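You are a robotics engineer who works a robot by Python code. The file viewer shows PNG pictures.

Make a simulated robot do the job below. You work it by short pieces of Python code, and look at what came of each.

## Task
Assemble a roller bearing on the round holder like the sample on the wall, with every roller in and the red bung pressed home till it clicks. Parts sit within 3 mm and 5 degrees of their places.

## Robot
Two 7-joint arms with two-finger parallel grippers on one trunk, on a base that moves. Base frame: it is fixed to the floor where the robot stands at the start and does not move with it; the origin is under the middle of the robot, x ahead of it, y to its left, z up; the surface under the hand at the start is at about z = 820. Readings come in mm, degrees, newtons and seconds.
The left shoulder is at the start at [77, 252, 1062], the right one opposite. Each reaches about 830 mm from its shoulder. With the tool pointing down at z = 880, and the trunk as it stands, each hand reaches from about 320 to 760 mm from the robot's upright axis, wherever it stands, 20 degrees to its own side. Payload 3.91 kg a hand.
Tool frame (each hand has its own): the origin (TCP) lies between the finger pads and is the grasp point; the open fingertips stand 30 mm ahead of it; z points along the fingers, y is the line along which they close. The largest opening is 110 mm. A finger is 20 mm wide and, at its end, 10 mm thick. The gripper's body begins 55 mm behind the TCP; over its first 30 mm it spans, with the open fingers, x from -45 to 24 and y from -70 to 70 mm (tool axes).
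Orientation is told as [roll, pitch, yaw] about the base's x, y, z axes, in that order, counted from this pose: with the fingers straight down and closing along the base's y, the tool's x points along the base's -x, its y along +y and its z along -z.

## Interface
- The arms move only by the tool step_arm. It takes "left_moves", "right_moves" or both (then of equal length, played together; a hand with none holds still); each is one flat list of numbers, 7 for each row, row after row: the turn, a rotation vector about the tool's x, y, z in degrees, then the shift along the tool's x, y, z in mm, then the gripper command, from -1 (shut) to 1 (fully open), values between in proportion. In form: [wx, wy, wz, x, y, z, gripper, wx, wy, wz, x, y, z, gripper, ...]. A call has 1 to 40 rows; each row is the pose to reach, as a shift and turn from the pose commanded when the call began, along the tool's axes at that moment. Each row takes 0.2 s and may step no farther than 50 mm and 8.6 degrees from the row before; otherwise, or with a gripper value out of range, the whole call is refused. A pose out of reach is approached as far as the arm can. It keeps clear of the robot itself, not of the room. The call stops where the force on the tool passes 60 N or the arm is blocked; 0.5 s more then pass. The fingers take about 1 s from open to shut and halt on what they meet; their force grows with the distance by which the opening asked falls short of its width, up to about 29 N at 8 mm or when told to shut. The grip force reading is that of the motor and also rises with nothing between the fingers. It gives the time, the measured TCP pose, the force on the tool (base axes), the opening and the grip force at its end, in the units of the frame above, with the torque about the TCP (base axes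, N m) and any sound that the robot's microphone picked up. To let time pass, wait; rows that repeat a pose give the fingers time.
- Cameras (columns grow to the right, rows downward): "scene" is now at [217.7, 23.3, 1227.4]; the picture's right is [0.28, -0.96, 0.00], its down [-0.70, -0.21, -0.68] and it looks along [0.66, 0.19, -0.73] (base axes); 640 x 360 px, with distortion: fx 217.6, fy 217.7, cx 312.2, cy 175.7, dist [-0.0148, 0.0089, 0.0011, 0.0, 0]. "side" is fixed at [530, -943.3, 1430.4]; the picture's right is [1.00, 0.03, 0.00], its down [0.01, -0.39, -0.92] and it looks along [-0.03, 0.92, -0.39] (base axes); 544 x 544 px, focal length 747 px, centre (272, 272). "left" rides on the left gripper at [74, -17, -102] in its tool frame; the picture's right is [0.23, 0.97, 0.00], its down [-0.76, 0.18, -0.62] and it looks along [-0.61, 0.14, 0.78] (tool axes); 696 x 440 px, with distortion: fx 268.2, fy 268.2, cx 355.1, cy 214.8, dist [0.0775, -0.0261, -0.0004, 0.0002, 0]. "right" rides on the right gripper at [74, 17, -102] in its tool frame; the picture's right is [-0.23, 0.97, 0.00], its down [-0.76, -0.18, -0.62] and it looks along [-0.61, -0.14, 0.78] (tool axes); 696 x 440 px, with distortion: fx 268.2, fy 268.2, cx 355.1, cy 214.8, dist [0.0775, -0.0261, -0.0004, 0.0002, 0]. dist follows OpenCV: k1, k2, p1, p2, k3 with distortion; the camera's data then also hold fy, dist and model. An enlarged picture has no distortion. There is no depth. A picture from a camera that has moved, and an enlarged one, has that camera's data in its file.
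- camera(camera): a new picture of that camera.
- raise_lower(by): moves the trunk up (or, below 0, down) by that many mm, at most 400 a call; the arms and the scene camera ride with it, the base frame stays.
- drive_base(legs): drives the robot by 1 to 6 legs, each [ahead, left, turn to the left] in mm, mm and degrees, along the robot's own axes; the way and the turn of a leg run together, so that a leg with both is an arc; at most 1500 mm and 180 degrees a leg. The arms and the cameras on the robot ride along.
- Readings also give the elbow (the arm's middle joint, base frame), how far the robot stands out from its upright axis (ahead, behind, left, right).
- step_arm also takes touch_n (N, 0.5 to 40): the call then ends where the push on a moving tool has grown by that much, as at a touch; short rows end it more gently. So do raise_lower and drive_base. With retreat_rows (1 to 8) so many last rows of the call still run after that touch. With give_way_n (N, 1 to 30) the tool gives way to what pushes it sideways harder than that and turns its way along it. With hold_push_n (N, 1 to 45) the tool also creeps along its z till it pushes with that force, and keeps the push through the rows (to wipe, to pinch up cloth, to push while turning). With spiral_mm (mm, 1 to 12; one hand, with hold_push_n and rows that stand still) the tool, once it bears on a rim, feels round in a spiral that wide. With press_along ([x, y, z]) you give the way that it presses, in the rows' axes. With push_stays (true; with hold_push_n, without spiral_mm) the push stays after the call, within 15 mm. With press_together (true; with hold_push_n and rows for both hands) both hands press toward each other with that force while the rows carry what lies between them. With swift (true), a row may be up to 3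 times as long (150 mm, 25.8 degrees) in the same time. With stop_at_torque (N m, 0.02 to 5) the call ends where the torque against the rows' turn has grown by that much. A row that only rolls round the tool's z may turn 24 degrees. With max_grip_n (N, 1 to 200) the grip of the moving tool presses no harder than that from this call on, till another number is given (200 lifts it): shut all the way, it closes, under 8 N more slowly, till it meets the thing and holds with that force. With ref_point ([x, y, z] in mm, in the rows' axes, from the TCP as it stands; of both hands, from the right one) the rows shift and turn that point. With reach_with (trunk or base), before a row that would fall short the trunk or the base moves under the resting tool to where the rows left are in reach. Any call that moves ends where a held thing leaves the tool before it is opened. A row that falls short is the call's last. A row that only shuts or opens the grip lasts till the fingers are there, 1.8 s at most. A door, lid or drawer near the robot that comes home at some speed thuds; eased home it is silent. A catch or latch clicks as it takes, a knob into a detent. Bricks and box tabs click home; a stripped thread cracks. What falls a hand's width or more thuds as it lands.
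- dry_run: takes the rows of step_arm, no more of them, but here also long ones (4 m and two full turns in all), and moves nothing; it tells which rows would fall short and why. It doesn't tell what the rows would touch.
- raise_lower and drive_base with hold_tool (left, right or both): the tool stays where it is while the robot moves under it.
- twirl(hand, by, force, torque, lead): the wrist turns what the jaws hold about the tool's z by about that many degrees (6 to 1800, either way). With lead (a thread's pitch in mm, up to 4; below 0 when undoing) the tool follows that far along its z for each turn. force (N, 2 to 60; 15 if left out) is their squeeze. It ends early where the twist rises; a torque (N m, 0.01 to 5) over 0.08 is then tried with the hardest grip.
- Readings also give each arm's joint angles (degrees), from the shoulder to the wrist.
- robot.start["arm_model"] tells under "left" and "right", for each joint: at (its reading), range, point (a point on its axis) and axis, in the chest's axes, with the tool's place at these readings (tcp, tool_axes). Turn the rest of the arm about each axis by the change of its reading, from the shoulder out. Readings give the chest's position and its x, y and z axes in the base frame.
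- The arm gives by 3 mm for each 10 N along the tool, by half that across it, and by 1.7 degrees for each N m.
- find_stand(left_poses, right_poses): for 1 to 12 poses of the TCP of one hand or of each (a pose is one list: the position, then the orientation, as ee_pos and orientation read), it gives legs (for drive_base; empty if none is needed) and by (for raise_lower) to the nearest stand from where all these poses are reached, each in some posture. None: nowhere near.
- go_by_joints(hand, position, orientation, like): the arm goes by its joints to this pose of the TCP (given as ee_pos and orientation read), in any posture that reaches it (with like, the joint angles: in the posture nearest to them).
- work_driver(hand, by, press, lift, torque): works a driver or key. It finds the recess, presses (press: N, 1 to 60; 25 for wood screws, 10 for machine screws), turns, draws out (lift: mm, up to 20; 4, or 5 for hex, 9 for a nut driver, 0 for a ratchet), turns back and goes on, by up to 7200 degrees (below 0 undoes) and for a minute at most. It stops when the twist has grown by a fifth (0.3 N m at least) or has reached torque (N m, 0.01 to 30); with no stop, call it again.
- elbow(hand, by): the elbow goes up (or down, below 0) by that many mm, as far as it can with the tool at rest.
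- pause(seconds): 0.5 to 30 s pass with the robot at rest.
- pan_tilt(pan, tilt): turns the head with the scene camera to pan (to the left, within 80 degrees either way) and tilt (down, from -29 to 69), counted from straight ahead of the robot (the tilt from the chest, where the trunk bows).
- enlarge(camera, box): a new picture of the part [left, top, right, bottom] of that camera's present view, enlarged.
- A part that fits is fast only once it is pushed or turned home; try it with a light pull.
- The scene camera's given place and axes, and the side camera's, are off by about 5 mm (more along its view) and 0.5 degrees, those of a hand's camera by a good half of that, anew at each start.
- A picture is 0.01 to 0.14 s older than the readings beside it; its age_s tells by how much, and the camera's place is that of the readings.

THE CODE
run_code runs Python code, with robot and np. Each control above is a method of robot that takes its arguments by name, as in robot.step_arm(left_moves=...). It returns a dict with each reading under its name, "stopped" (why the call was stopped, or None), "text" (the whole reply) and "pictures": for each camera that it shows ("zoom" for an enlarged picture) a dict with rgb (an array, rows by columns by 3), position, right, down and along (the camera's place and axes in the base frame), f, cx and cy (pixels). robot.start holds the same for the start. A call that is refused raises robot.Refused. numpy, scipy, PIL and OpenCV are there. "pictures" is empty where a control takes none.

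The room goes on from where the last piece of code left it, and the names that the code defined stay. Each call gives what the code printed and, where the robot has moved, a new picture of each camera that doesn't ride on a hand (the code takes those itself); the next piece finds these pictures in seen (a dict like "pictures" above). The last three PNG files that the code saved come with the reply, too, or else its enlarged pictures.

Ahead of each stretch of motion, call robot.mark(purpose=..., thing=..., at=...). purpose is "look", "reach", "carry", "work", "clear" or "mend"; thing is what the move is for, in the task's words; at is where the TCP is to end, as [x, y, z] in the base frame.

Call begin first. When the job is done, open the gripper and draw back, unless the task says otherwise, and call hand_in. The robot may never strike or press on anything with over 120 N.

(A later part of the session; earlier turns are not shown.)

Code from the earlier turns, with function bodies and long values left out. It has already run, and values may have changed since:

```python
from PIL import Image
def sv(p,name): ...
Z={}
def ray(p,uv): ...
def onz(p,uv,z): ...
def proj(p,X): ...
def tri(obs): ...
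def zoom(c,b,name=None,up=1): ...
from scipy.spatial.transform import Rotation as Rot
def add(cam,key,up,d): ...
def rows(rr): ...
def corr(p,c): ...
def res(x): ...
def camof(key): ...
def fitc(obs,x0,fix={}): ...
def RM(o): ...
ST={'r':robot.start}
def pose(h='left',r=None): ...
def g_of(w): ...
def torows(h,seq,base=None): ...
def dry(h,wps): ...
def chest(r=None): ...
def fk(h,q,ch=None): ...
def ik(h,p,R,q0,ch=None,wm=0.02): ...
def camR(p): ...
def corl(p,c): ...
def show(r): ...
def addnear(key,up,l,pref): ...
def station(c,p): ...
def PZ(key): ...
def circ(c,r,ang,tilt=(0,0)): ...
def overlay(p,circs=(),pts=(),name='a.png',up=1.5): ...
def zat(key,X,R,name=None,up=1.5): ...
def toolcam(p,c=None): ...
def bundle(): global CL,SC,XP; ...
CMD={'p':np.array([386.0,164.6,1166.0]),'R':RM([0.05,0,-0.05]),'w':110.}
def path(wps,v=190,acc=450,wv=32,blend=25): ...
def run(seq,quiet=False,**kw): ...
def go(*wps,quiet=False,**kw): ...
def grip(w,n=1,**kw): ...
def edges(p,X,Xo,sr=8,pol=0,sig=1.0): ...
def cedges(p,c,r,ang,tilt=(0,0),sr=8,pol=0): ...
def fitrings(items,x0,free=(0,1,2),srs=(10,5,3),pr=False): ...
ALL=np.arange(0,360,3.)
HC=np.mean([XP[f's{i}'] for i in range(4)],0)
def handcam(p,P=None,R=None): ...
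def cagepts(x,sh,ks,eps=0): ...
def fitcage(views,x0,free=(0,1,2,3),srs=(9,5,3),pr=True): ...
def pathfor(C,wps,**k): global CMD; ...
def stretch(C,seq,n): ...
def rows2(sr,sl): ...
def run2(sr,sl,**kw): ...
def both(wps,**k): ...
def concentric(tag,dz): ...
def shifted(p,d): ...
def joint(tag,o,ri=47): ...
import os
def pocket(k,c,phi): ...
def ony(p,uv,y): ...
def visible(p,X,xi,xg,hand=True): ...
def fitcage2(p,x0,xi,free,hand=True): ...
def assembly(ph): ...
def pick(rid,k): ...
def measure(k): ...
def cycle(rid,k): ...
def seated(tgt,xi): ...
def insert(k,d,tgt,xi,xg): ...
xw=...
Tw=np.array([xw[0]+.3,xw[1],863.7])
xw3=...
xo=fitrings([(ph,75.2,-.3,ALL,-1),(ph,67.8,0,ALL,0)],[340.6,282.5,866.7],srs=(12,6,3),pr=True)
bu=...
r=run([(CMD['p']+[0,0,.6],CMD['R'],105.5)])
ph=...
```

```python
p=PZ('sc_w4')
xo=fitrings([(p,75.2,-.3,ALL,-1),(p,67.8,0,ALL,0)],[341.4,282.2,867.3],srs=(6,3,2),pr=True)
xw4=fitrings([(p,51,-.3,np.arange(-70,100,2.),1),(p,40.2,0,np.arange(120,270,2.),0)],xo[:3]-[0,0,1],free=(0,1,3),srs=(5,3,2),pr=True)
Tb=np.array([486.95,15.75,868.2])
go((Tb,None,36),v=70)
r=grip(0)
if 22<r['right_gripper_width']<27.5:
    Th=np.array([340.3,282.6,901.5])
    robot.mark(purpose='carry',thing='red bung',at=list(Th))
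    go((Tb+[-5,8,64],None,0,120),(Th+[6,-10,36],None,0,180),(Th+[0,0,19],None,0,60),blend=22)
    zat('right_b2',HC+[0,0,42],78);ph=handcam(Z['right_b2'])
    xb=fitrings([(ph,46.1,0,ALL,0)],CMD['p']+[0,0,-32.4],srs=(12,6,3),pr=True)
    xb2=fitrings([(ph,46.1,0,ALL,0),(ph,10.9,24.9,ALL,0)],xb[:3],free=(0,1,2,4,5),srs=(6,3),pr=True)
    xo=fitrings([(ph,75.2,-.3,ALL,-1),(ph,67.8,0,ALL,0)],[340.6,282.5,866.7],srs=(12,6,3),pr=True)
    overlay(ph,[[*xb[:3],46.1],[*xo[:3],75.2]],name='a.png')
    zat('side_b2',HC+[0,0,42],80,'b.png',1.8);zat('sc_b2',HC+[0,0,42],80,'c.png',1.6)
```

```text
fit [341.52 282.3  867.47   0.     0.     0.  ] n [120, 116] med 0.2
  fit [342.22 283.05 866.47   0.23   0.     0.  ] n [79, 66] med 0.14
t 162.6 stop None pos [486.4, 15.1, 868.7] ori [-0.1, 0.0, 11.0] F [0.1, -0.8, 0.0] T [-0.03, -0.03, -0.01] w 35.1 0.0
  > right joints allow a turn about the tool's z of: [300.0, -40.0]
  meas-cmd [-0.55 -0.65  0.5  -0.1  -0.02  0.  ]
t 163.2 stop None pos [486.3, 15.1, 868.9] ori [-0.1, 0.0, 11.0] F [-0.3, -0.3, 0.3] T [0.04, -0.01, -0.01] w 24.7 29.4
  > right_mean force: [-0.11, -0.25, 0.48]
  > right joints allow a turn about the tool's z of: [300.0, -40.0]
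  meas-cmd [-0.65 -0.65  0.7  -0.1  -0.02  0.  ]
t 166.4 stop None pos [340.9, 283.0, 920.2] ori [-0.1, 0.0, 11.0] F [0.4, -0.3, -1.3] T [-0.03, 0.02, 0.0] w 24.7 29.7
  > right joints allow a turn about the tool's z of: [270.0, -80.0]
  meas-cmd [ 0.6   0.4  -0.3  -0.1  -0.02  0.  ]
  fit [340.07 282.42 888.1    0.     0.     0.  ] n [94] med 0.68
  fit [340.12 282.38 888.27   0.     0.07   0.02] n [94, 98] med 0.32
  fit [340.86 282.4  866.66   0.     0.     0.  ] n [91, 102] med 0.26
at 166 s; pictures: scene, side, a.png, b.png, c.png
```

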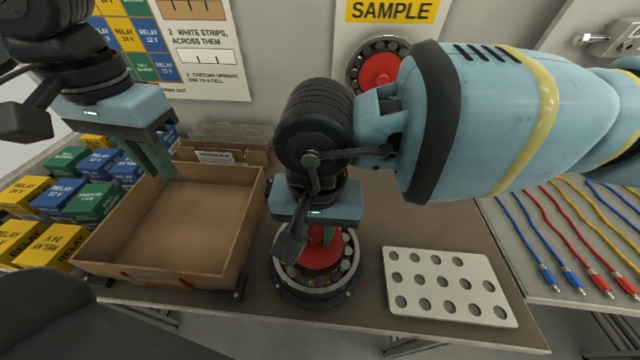

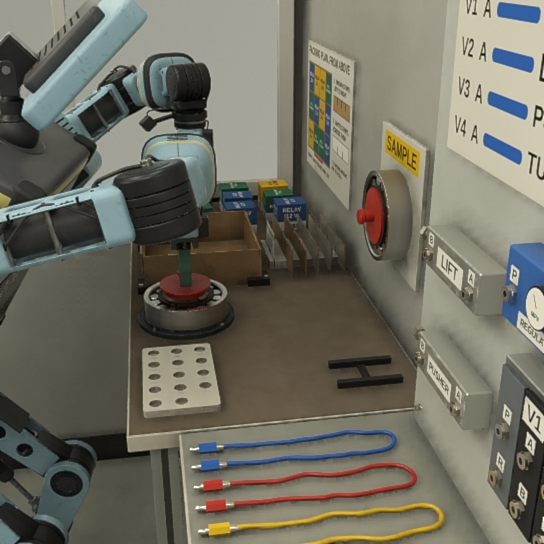

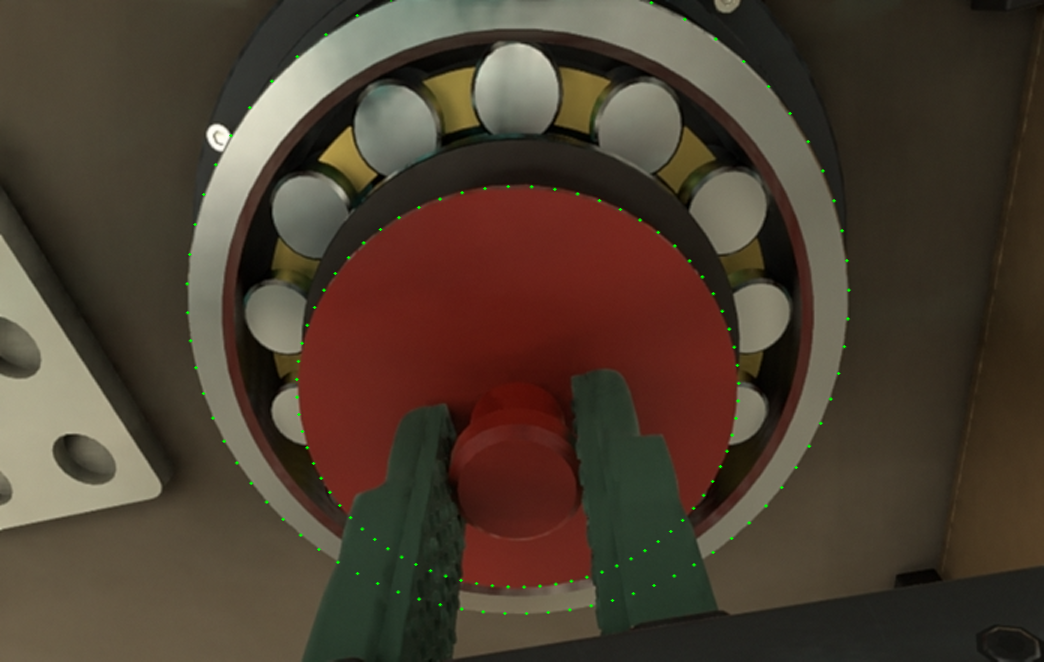

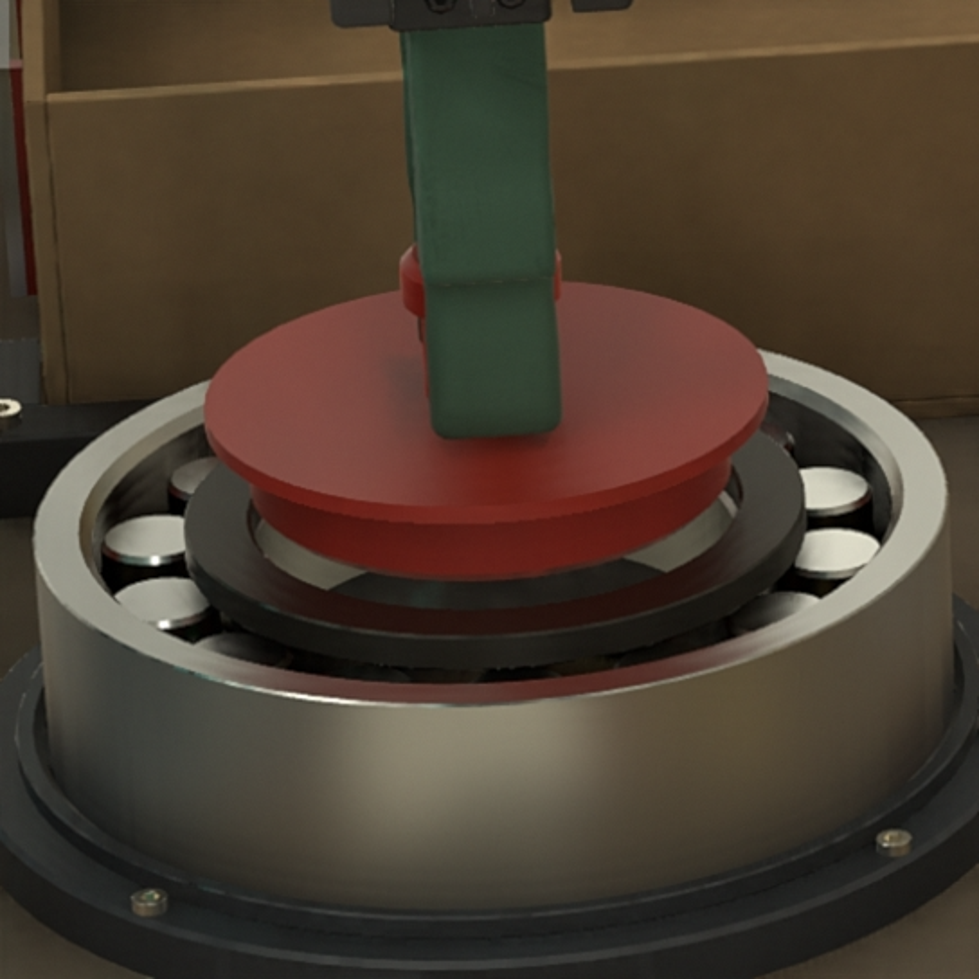

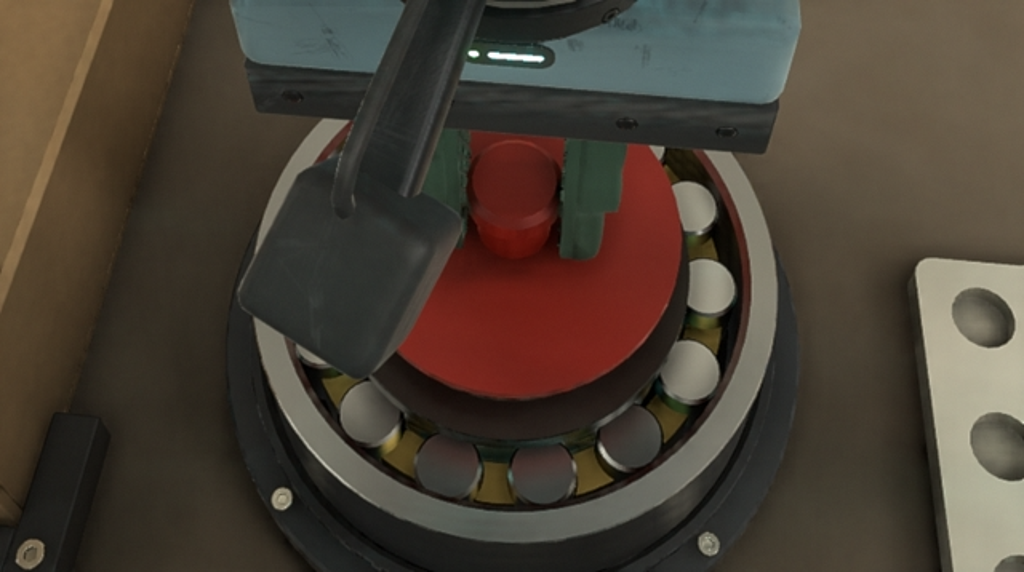

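```python
p0=CMD['p'].copy()
r=go((p0+[1.0,.5,-6],None,0),(p0+[.7,.3,-12],None,0),(p0+[.6,.25,-21],None,0),v=25,touch_n=10)
def bungz(name='a.png'):
    ps=zat('side_b3',HC+[0,0,38],60)
    x=fitrings([(ps,46.1,0,np.r_[np.arange(0,70,2.),np.arange(125,195,2.)],0)],[341.4,282.5,871],free=(0,2),srs=(14,6,3))
    x=fitrings([(ps,46.1,0,np.r_[np.arange(0,70,2.),np.arange(125,195,2.)],0),(ps,46.1,0,np.arange(200,355,2.),-1)],x[:3],free=(0,2,4,5),srs=(3,2),pr=True)
    overlay(ps,[[*x[:3],46.1,*x[4:6]]],name=name,up=1.8);return x
bungz()
```

```text
t 168.1 stop stopped in row 5 (right hand): the force on the tool changed by as much as was asked; the commanded pose now lies on the row's line, as far along as the tool got pos [340.5, 282.4, 906.5] ori [0.0, -0.2, 11.1] F [-2.0, -0.4, 0.2] T [-0.01, 0.04, 0.05] w 24.7 29.2
  > right joints allow a turn about the tool's z of: [280.0, -80.0]
  > stopped in row 5 (right hand): the force on the tool changed by as much as was asked; the commanded pose now lies on the row's line, as far along as the tool got
  fit [340.92 282.5  872.07   0.     0.77  -1.01] n [11, 21] med 0.51
at 168 s; pictures: scene, side, a.png
```

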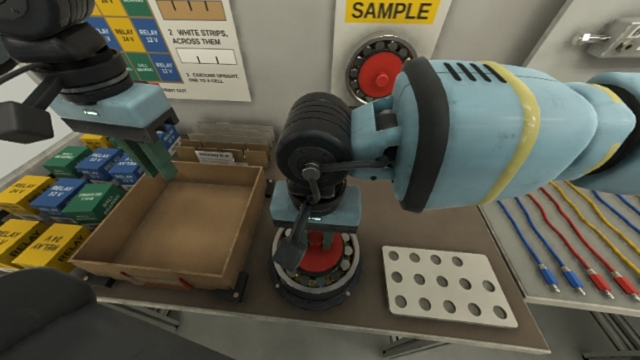

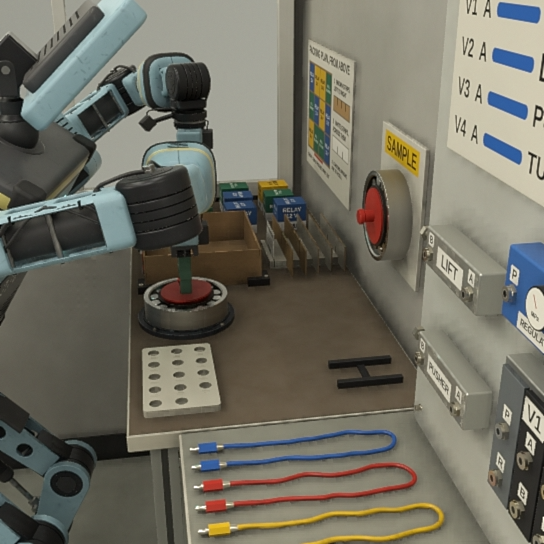

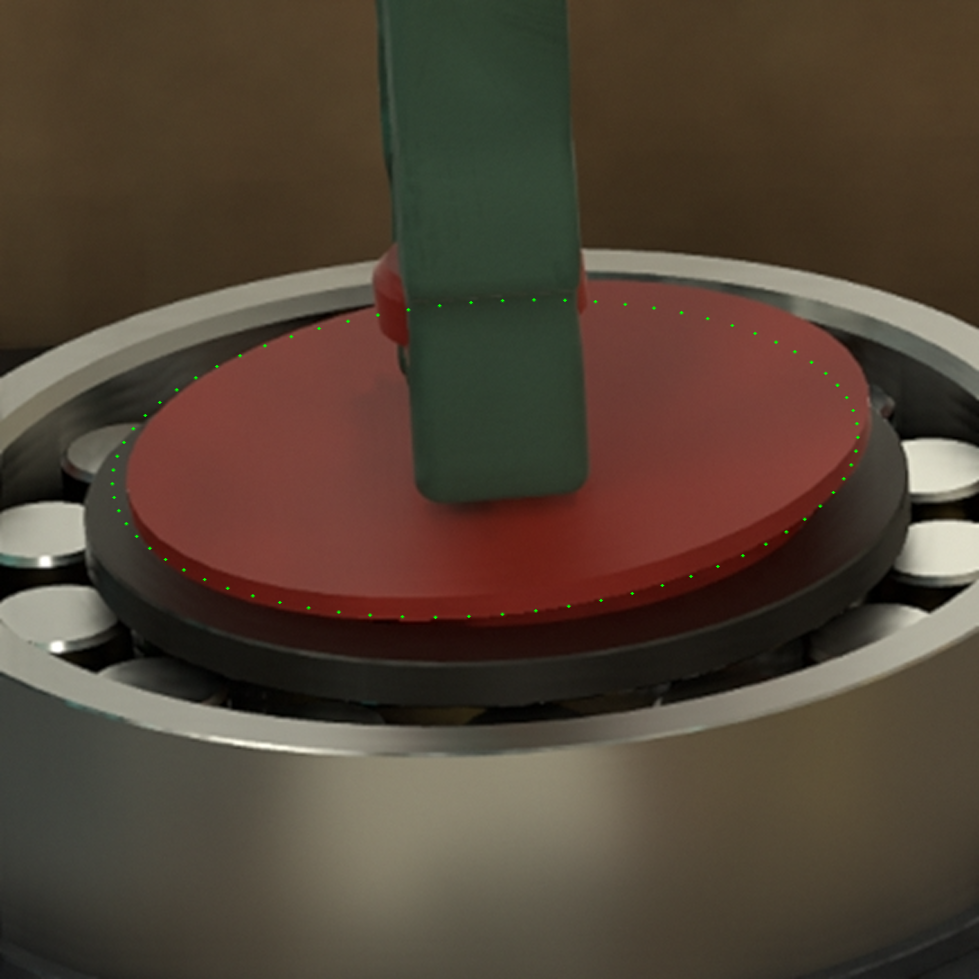

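```python
def redpic(p):
    q=dict(p);q.pop('_g',None);a=np.asarray(p['rgb']).astype(float);m=np.clip((a[...,0]-a[...,1])/(a[...,0]+8)*300,0,255)
    q['rgb']=np.repeat(m[...,None],3,2);return q
def bungpose(x0,tag='3'):
    ps=zat('side_b'+tag,HC+[0,0,38],60)
    zat('right_b'+tag,HC+[0,0,38],78);ph=PZ('right_b'+tag)
    xo=fitrings([(ph,75.2,-.3,ALL,-1),(ph,67.8,0,ALL,0)],[341,282.5,867],srs=(12,6,3))
    ph=shifted(ph,np.array([341.45,282.25,867.4])-xo[:3])
    pc=zat('sc_b'+tag,HC+[0,0,38],80)
    xo=fitrings([(pc,75.2,-.3,ALL,-1),(pc,67.8,0,ALL,0)],[341,282.5,867],srs=(12,6,3))
    pc=shifted(pc,np.array([341.45,282.25,867.4])-xo[:3])
    x=fitrings([(redpic(ps),46.1,0,np.r_[np.arange(15,80,2.),np.arange(120,185,2.)],-1),(redpic(ph),46.1,0,np.arange(-100,110,3.),-1),(ph,10.9,24.9,ALL[::2],0),(pc,10.9,24.9,ALL[::2],0),(redpic(pc),46.1,0,np.arange(-80,-40,2.),-1)],x0,free=(0,1,2,4,5),srs=(12,6,3,2),pr=True)
    n=Rot.from_rotvec(np.radians([x[4],x[5],0])).apply([0,0,1.])
    for p,nm,up in((ps,'a.png',1.6),(ph,'b.png',1.5),(pc,'c.png',1.5)): overlay(p,[[*x[:3],46.1,*x[4:6]],[*(x[:3]+24.9*n),10.9,*x[4:6]]],name=nm,up=up)
    xw=fitrings([(ph,51.1,-.3,np.arange(110,260,2.),0),(ps,51.1,-2,np.r_[np.arange(-5,20,1.),np.arange(175,200,1.)],0),(pc,51.1,-.3,np.arange(-150,-60,2.),0)],[342.2,283,866.4],free=(0,1),srs=(5,3),pr=True)
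    print('plug foot',x[:3]-16*n,'knob',x[:3]+20*n)
    return x,n
xb,nb=bungpose([342.5,282.7,874.5,0,0.8,-4])
```

```text
fit [342.11 282.45 875.22   0.     0.2   -4.22] n [50, 33, 52, 50, 17] med 0.37
  fit [341.8  282.84 866.4    0.     0.     0.  ] n [65, 30, 35] med 0.48
plug foot [343.29 282.51 859.27] knob [340.64 282.38 895.17]
at 168 s; pictures: a.png, b.png, c.png
```

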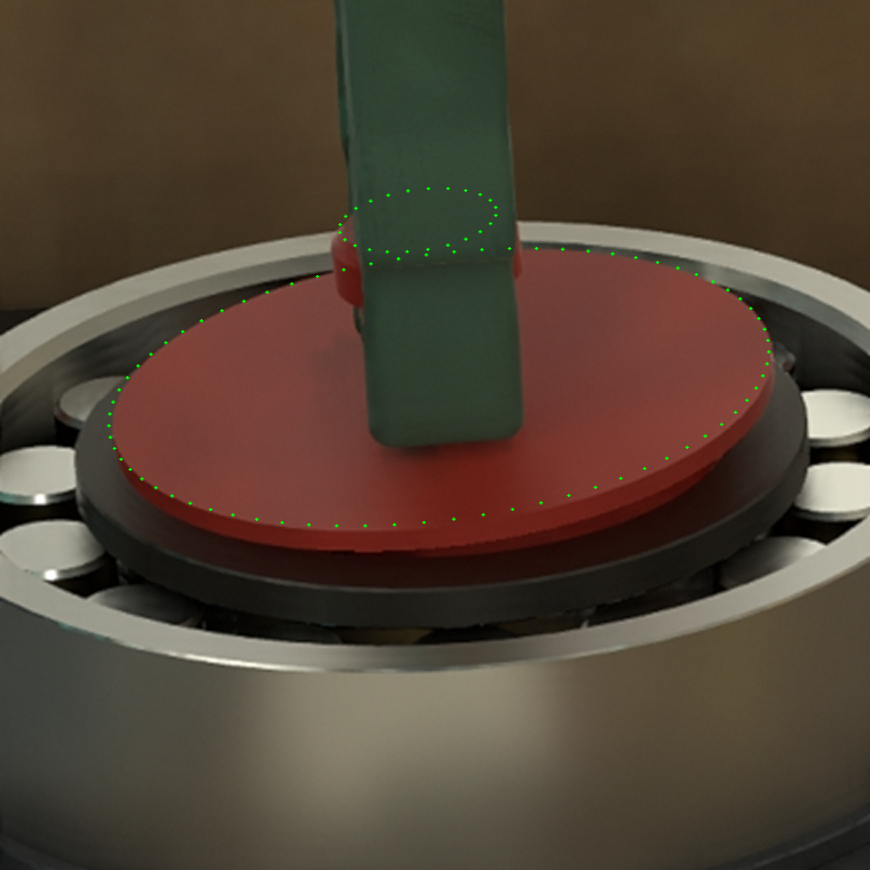

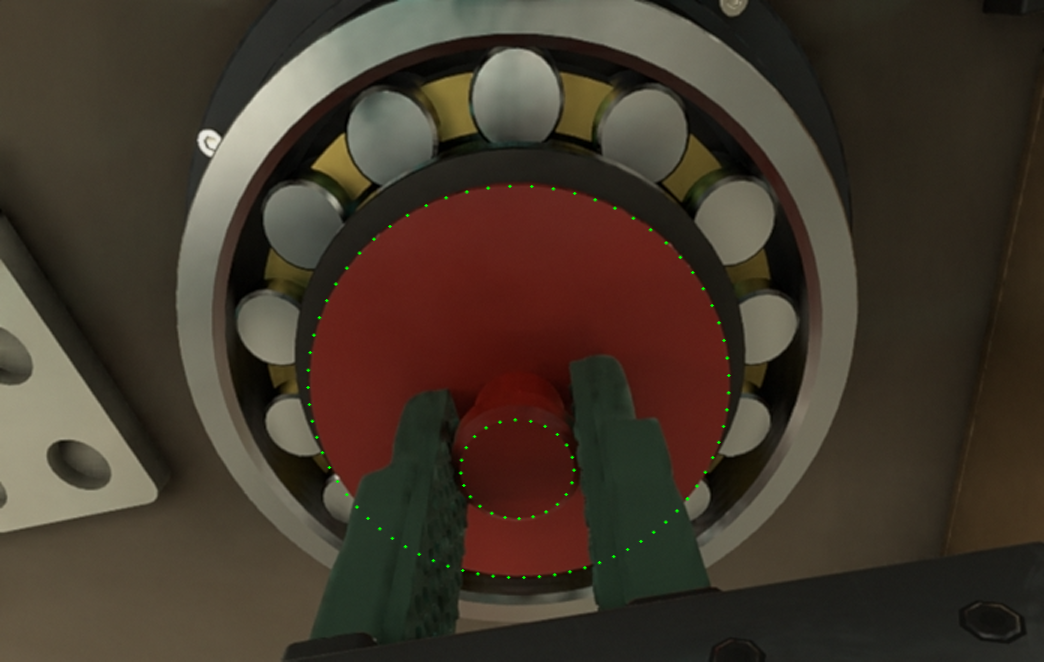

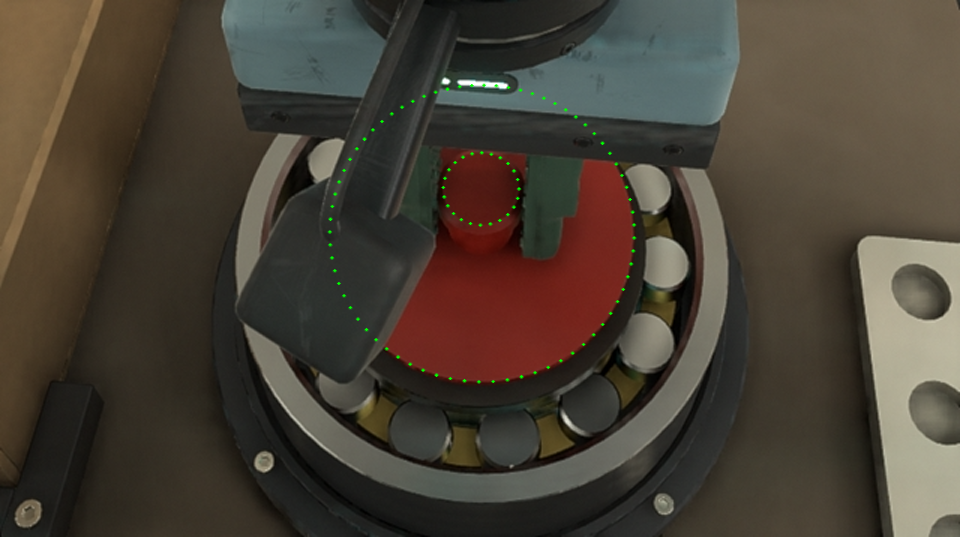

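```python
for key,up,l,r_ in [('side_b2',1.8,(184,540),(806,505)),('side_b3',1.6,(75,470),(808,432))]:
    a=ony(PZ(key),np.array(l)/up,283);b=ony(PZ(key),np.array(r_)/up,283);print('washer',key,(a+b)/2,np.linalg.norm(a-b))
for nm,l,r_ in [('disc',(204,415),(768,385)),('plug',(253,495),(731,470))]:
    a=ony(PZ('side_b2'),np.array(l)/1.8,282.3);b=ony(PZ('side_b2'),np.array(r_)/1.8,282.3);print(nm,(a+b)/2,np.linalg.norm(a-b))
a=ony(PZ('side_c20'),np.array((184,420))/1.6,282.45);b=ony(PZ('side_c20'),np.array((691,390))/1.6,282.45);print('inner',(a+b)/2,np.linalg.norm(a-b))
im=Image.fromarray(np.asarray(Z['side_b2']['rgb']).astype(np.uint8)).crop((100,220,440,370));im.resize((1360,600),Image.LANCZOS).save('a.png')
im=Image.fromarray(np.asarray(Z['right_tray4']['rgb']).astype(np.uint8)).crop((40,360,320,440));im.resize((1120,320),Image.LANCZOS).save('b.png')
print(ST['r']['text'])
```

```text
washer side_b2 [341.67 283.   863.9 ] 103.90977084657513
washer side_b3 [341.69 283.   864.43] 103.63433504490159
disc [341.37 282.3  886.4 ] 93.5254899203241
plug [341.67 282.3  871.5 ] 79.59973239047406
inner [341.07 282.45 859.27] 95.41846170646623
time_s: 168.1
left_ee_pos: [329.4, 520.7, 1019.2]
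left_orientation: [-0.1, 0.2, 4.7]
left_wrist_force: [-0.3, -0.5, -0.3]
left_ft_torque: [-0.01, -0.03, 0.01]
left_gripper_width: 17.4
left_finger_force: 0.1
left_joint angles: [-18.3, 111.2, 75.5, 128.0, 115.0, -98.9, 64.2]
left_elbow: [153.3, 766.0, 1146.7]
right_ee_pos: [340.5, 282.4, 906.5]
right_orientation: [0.0, -0.2, 11.1]
right_wrist_force: [-2.0, -0.4, 0.2]
right_ft_torque: [-0.01, 0.04, 0.05]
right_gripper_width: 24.7
right_finger_force: 29.2
right_joint angles: [135.2, 2.8, -95.7, 103.4, -78.7, 82.2, -91.9]
right_elbow: [359.2, -24.1, 1132.7]
right joints allow a turn about the tool's z of: [280.0, -80.0]
trunk travel left (down, up): [-324.0, 190.0]
robot x, y, heading: [-43.6, 212.0, -0.1]
stands out: [469.0, 312.0, 621.0, 314.0]
chest position: [15.9, 216.0, 1072.1]
chest axes: [[0.8453, 0.0001, -0.5343], [0.0, 1.0, 0.0001], [0.5343, -0.0001, 0.8453]]
head pan, tilt: [16.5, 46.8]
stopped in row 5 (right hand): the force on the tool changed by as much as was asked; the commanded pose now lies on the row's line, as far along as the tool got
at 168 s; pictures: a.png, b.png
```

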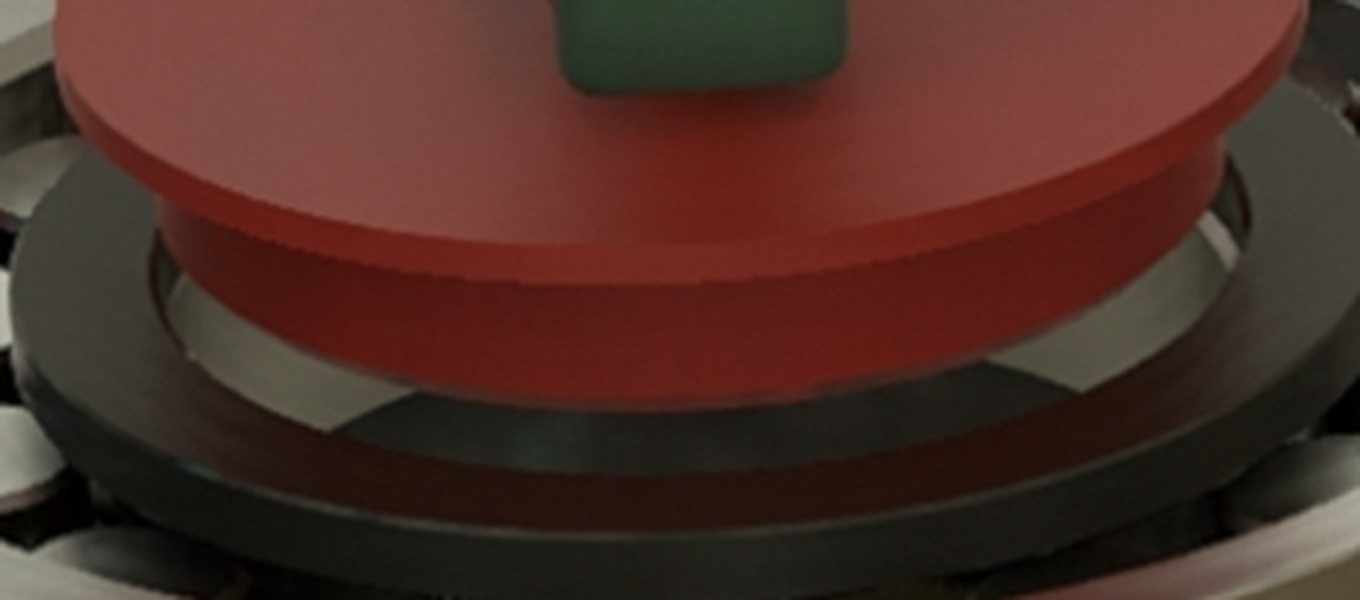

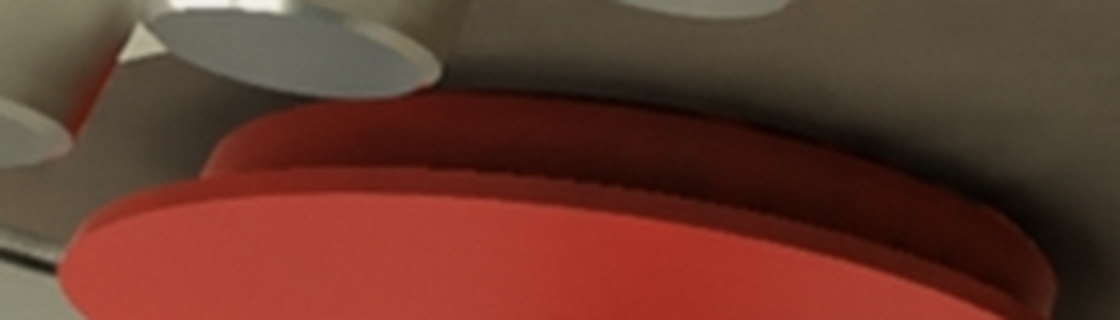

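```python
CMD['R']=RM([0,0,11]);p0=CMD['p'].copy()
robot.mark(purpose='mend',thing='red bung',at=list(p0+[-1,0,-4]))
R_=CMD['R']
r=run([(p0+[-1.3,0,.7],R_,0),(p0+[-2.6,0,.5],R_,0),(p0+[-2.6,0,-1],R_,0),(p0+[-2.3,0,-2.5],R_,0),(p0+[-1.2,0,-4],R_,0)],touch_n=14)
xb,nb=bungpose([341,282.45,871.8,0,0.2,-3],'4')
```

```text
t 169.4 stop None pos [339.2, 282.5, 903.8] ori [-0.1, 0.0, 11.1] F [-0.7, 0.3, 3.4] T [-0.01, 0.14, 0.0] w 24.7 29.1
  > right joints allow a turn about the tool's z of: [280.0, -80.0]
  meas-cmd [-0.1   0.1   1.3  -0.1  -0.02  0.1 ]
  fit [341.25 282.31 872.04   0.     0.19  -1.92] n [65, 44, 49, 49, 18] med 0.35
  fit [342.16 282.81 866.4    0.     0.     0.  ] n [63, 30, 37] med 0.52
plug foot [341.78 282.36 856.05] knob [340.58 282.24 892.03]
at 169 s; pictures: scene, side, a.png, b.png, c.png
```

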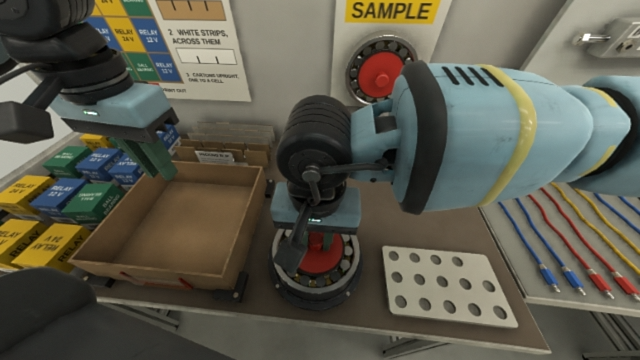

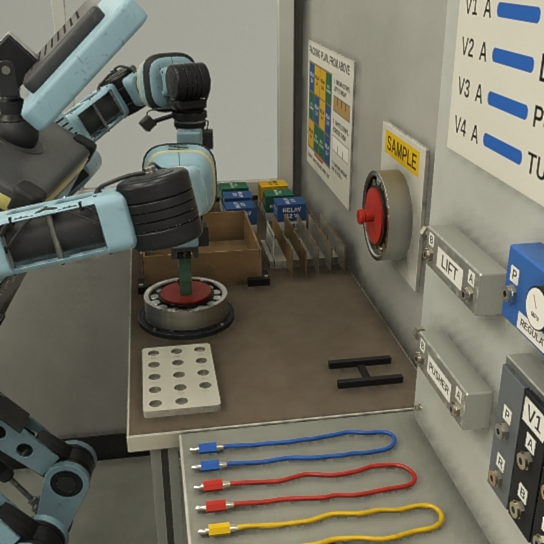

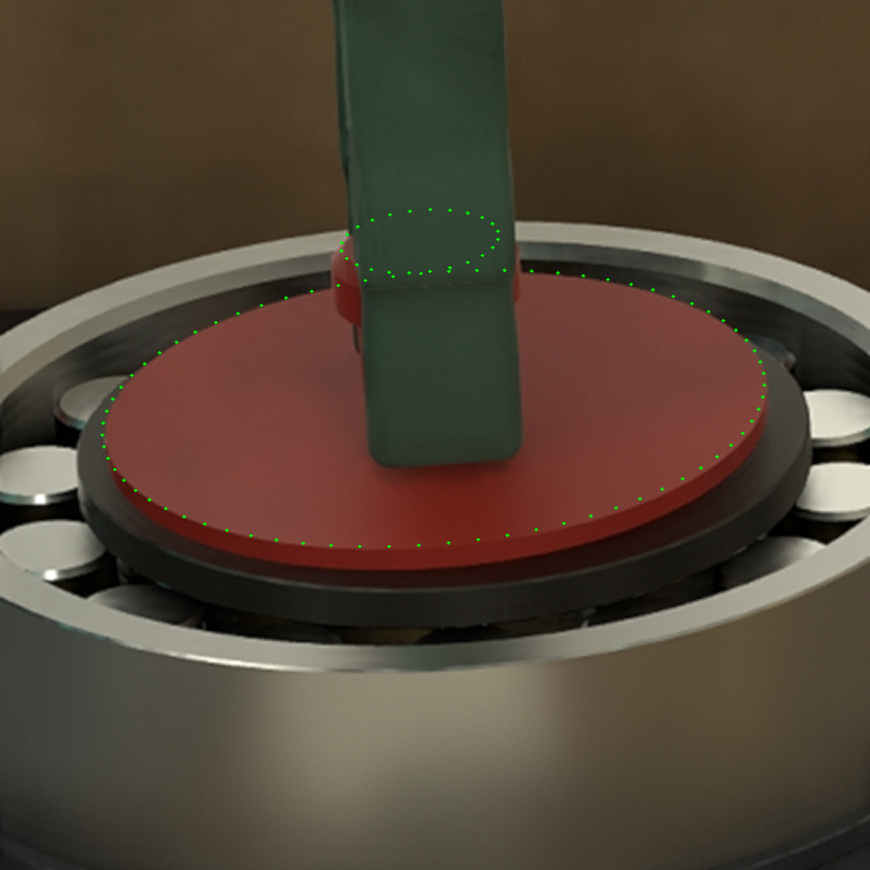

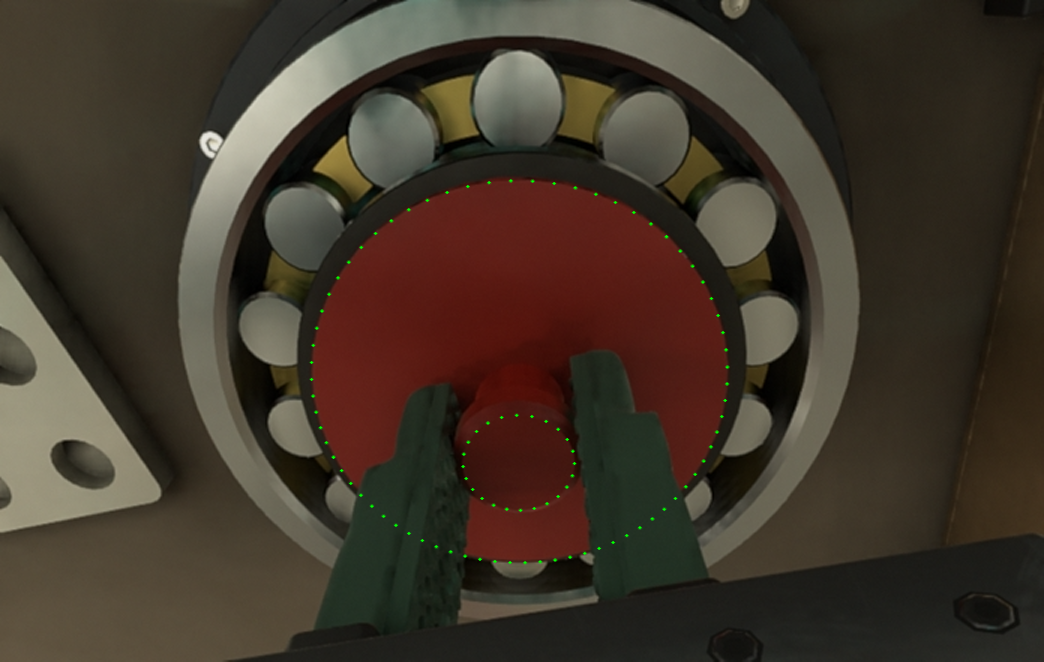

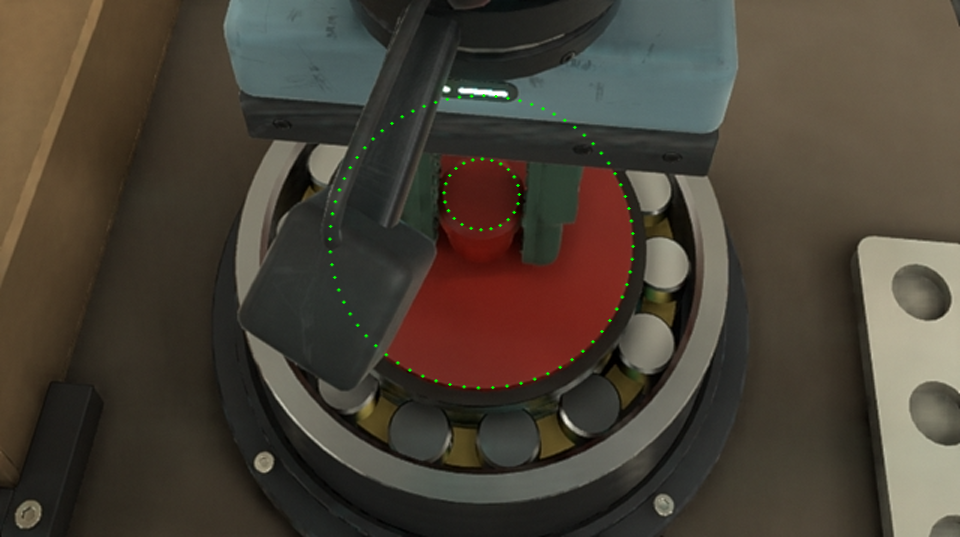

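```python
p0=CMD['p'].copy()
robot.mark(purpose='work',thing='red bung',at=list(p0+[.5,0,-2]))
r=run([(p0+[.5,0,-z],R_,0) for z in (2,4,6,8,10,11.5)],touch_n=38)
xb,nb=bungpose([341.2,282.45,869.8,0,0,0],'5')
os.remove('c.png')
```

```text
t 171.0 stop None pos [341.8, 282.5, 903.4] ori [0.1, -0.4, 11.2] F [0.4, -1.6, 27.7] T [-0.07, 0.06, 0.04] w 24.7 28.8
  > right joints allow a turn about the tool's z of: [280.0, -80.0]
  > heard: snap
  meas-cmd [ 2.    0.1  12.4   0.18 -0.37  0.2 ]
  fit [341.01 282.31 871.13   0.    -0.13  -0.57] n [64, 43, 52, 50, 18] med 0.3
  fit [342.09 282.81 866.4    0.     0.     0.  ] n [64, 33, 35] med 0.6
plug foot [341.18 282.27 855.13] knob [340.81 282.35 891.13]
at 171 s; pictures: scene, side, a.png, b.png
```

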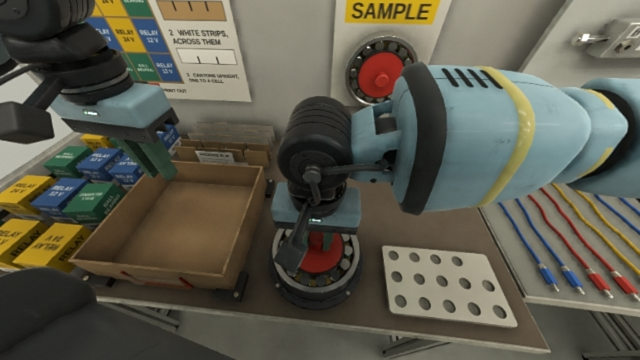

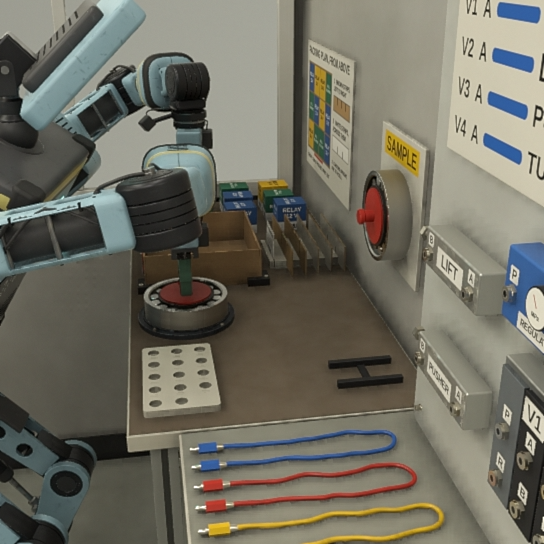

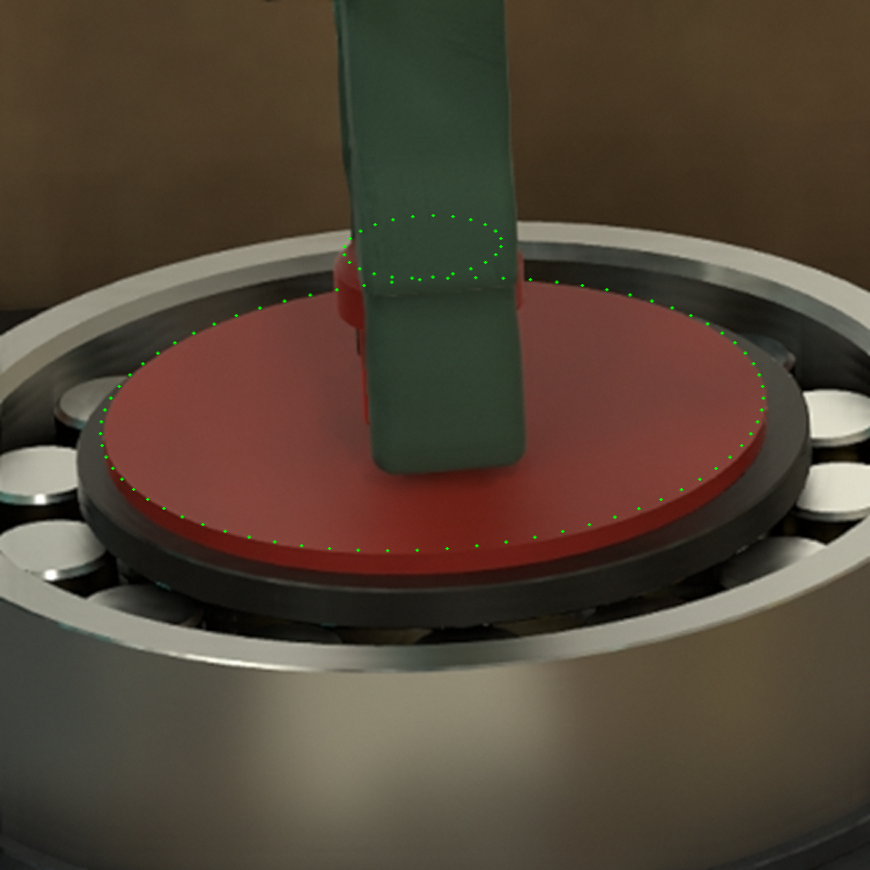

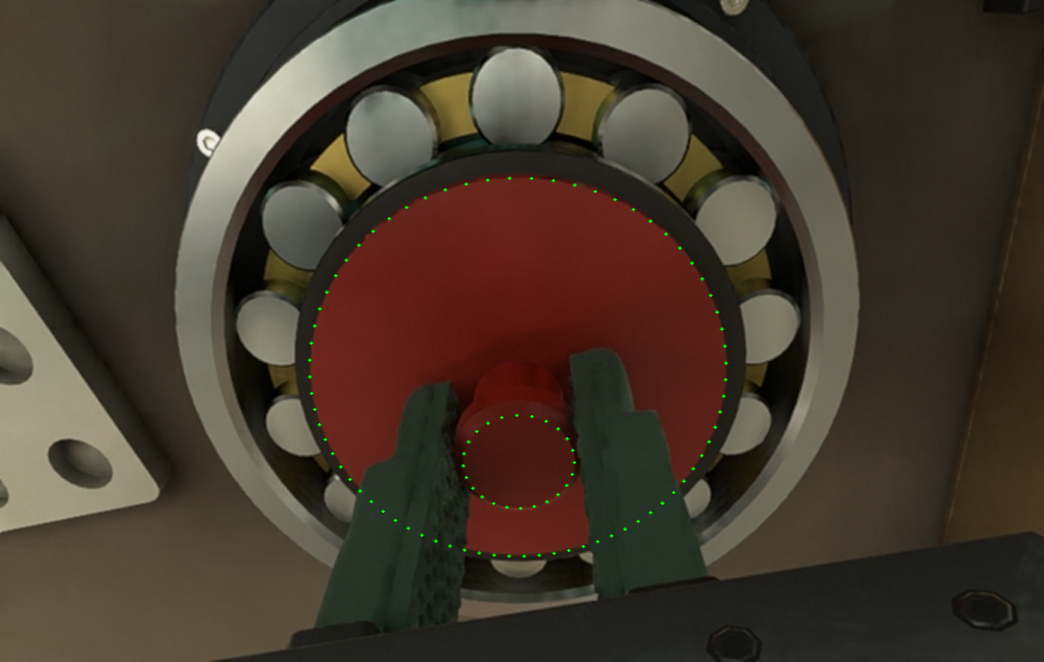

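```python
p0=CMD['p'].copy()
robot.mark(purpose='work',thing='red bung',at=list(p0+[0,0,13.3]))
r=run([(p0+[0,0,z],R_,0) for z in (4,9,12,13.3)])
xb,nb=bungpose([341.1,282.35,871.1,0,0,-.5],'6')
os.remove('c.png');os.remove('b.png')
```

```text
t 171.8 stop None pos [341.8, 282.5, 903.4] ori [0.2, 0.0, 11.1] F [-2.4, -0.9, -1.8] T [0.14, -0.09, 0.0] w 24.7 28.8
  > right joints allow a turn about the tool's z of: [280.0, -80.0]
  meas-cmd [ 2.    0.1  -0.9   0.2   0.04  0.1 ]
  fit [341.07 282.35 871.1    0.    -0.14  -0.5 ] n [66, 44, 55, 49, 16] med 0.32
  fit [342.11 282.77 866.4    0.     0.     0.  ] n [64, 32, 35] med 0.64
plug foot [341.21 282.31 855.1 ] knob [340.9 282.4 891.1]
at 172 s; pictures: scene, side, a.png
```

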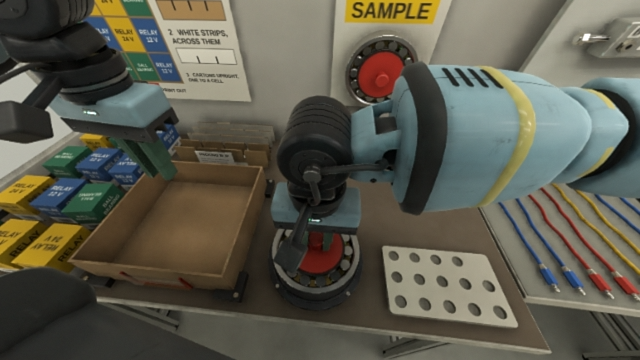

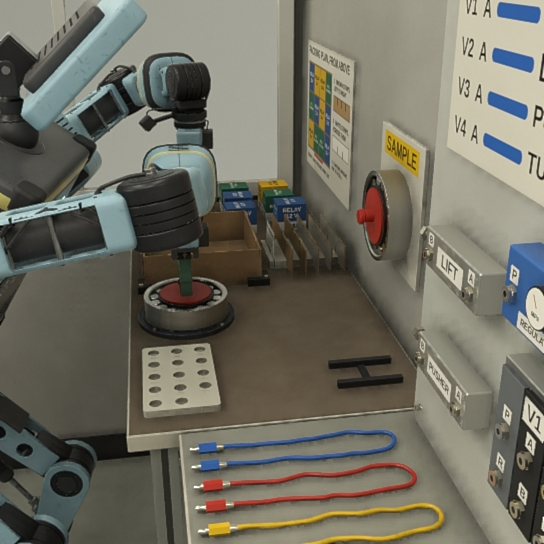

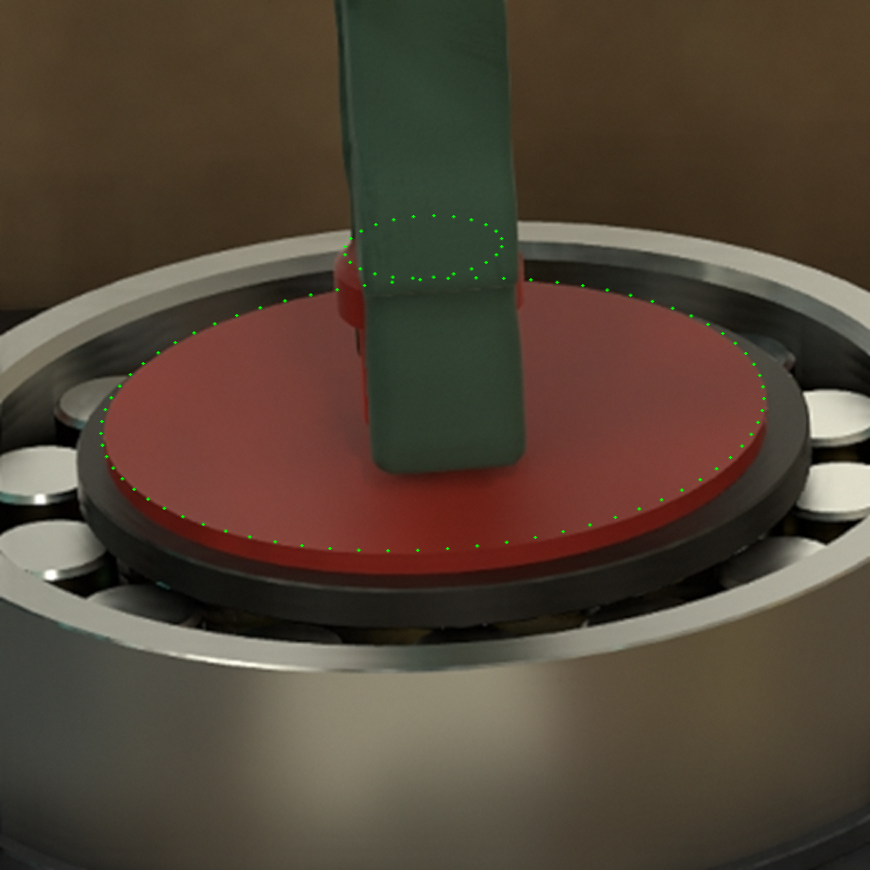

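```python
r=run([(CMD['p']+[-.3,0,1.6],R_,0)])
xb,nb=bungpose([341.1,282.35,871.1,0,0,-.5],'7')
for f in 'abc': os.remove(f+'.png')
```

```text
t 172.3 stop None pos [341.9, 282.5, 903.4] ori [0.2, 0.1, 11.1] F [-0.1, -0.4, -7.9] T [0.13, -0.06, 0.02] w 24.7 28.0
  > right joints allow a turn about the tool's z of: [280.0, -80.0]
  meas-cmd [ 2.4   0.1  -2.5   0.18  0.14  0.1 ]
  fit [341.08 282.34 871.15   0.    -0.18  -0.5 ] n [66, 44, 56, 51, 17] med 0.32
  fit [342.13 282.8  866.4    0.     0.     0.  ] n [61, 27, 35] med 0.54
plug foot [341.22 282.29 855.15] knob [340.9  282.41 891.15]
at 172 s; pictures: scene, side, 474_zoom.png, 476_zoom.png, 478_zoom.png
```

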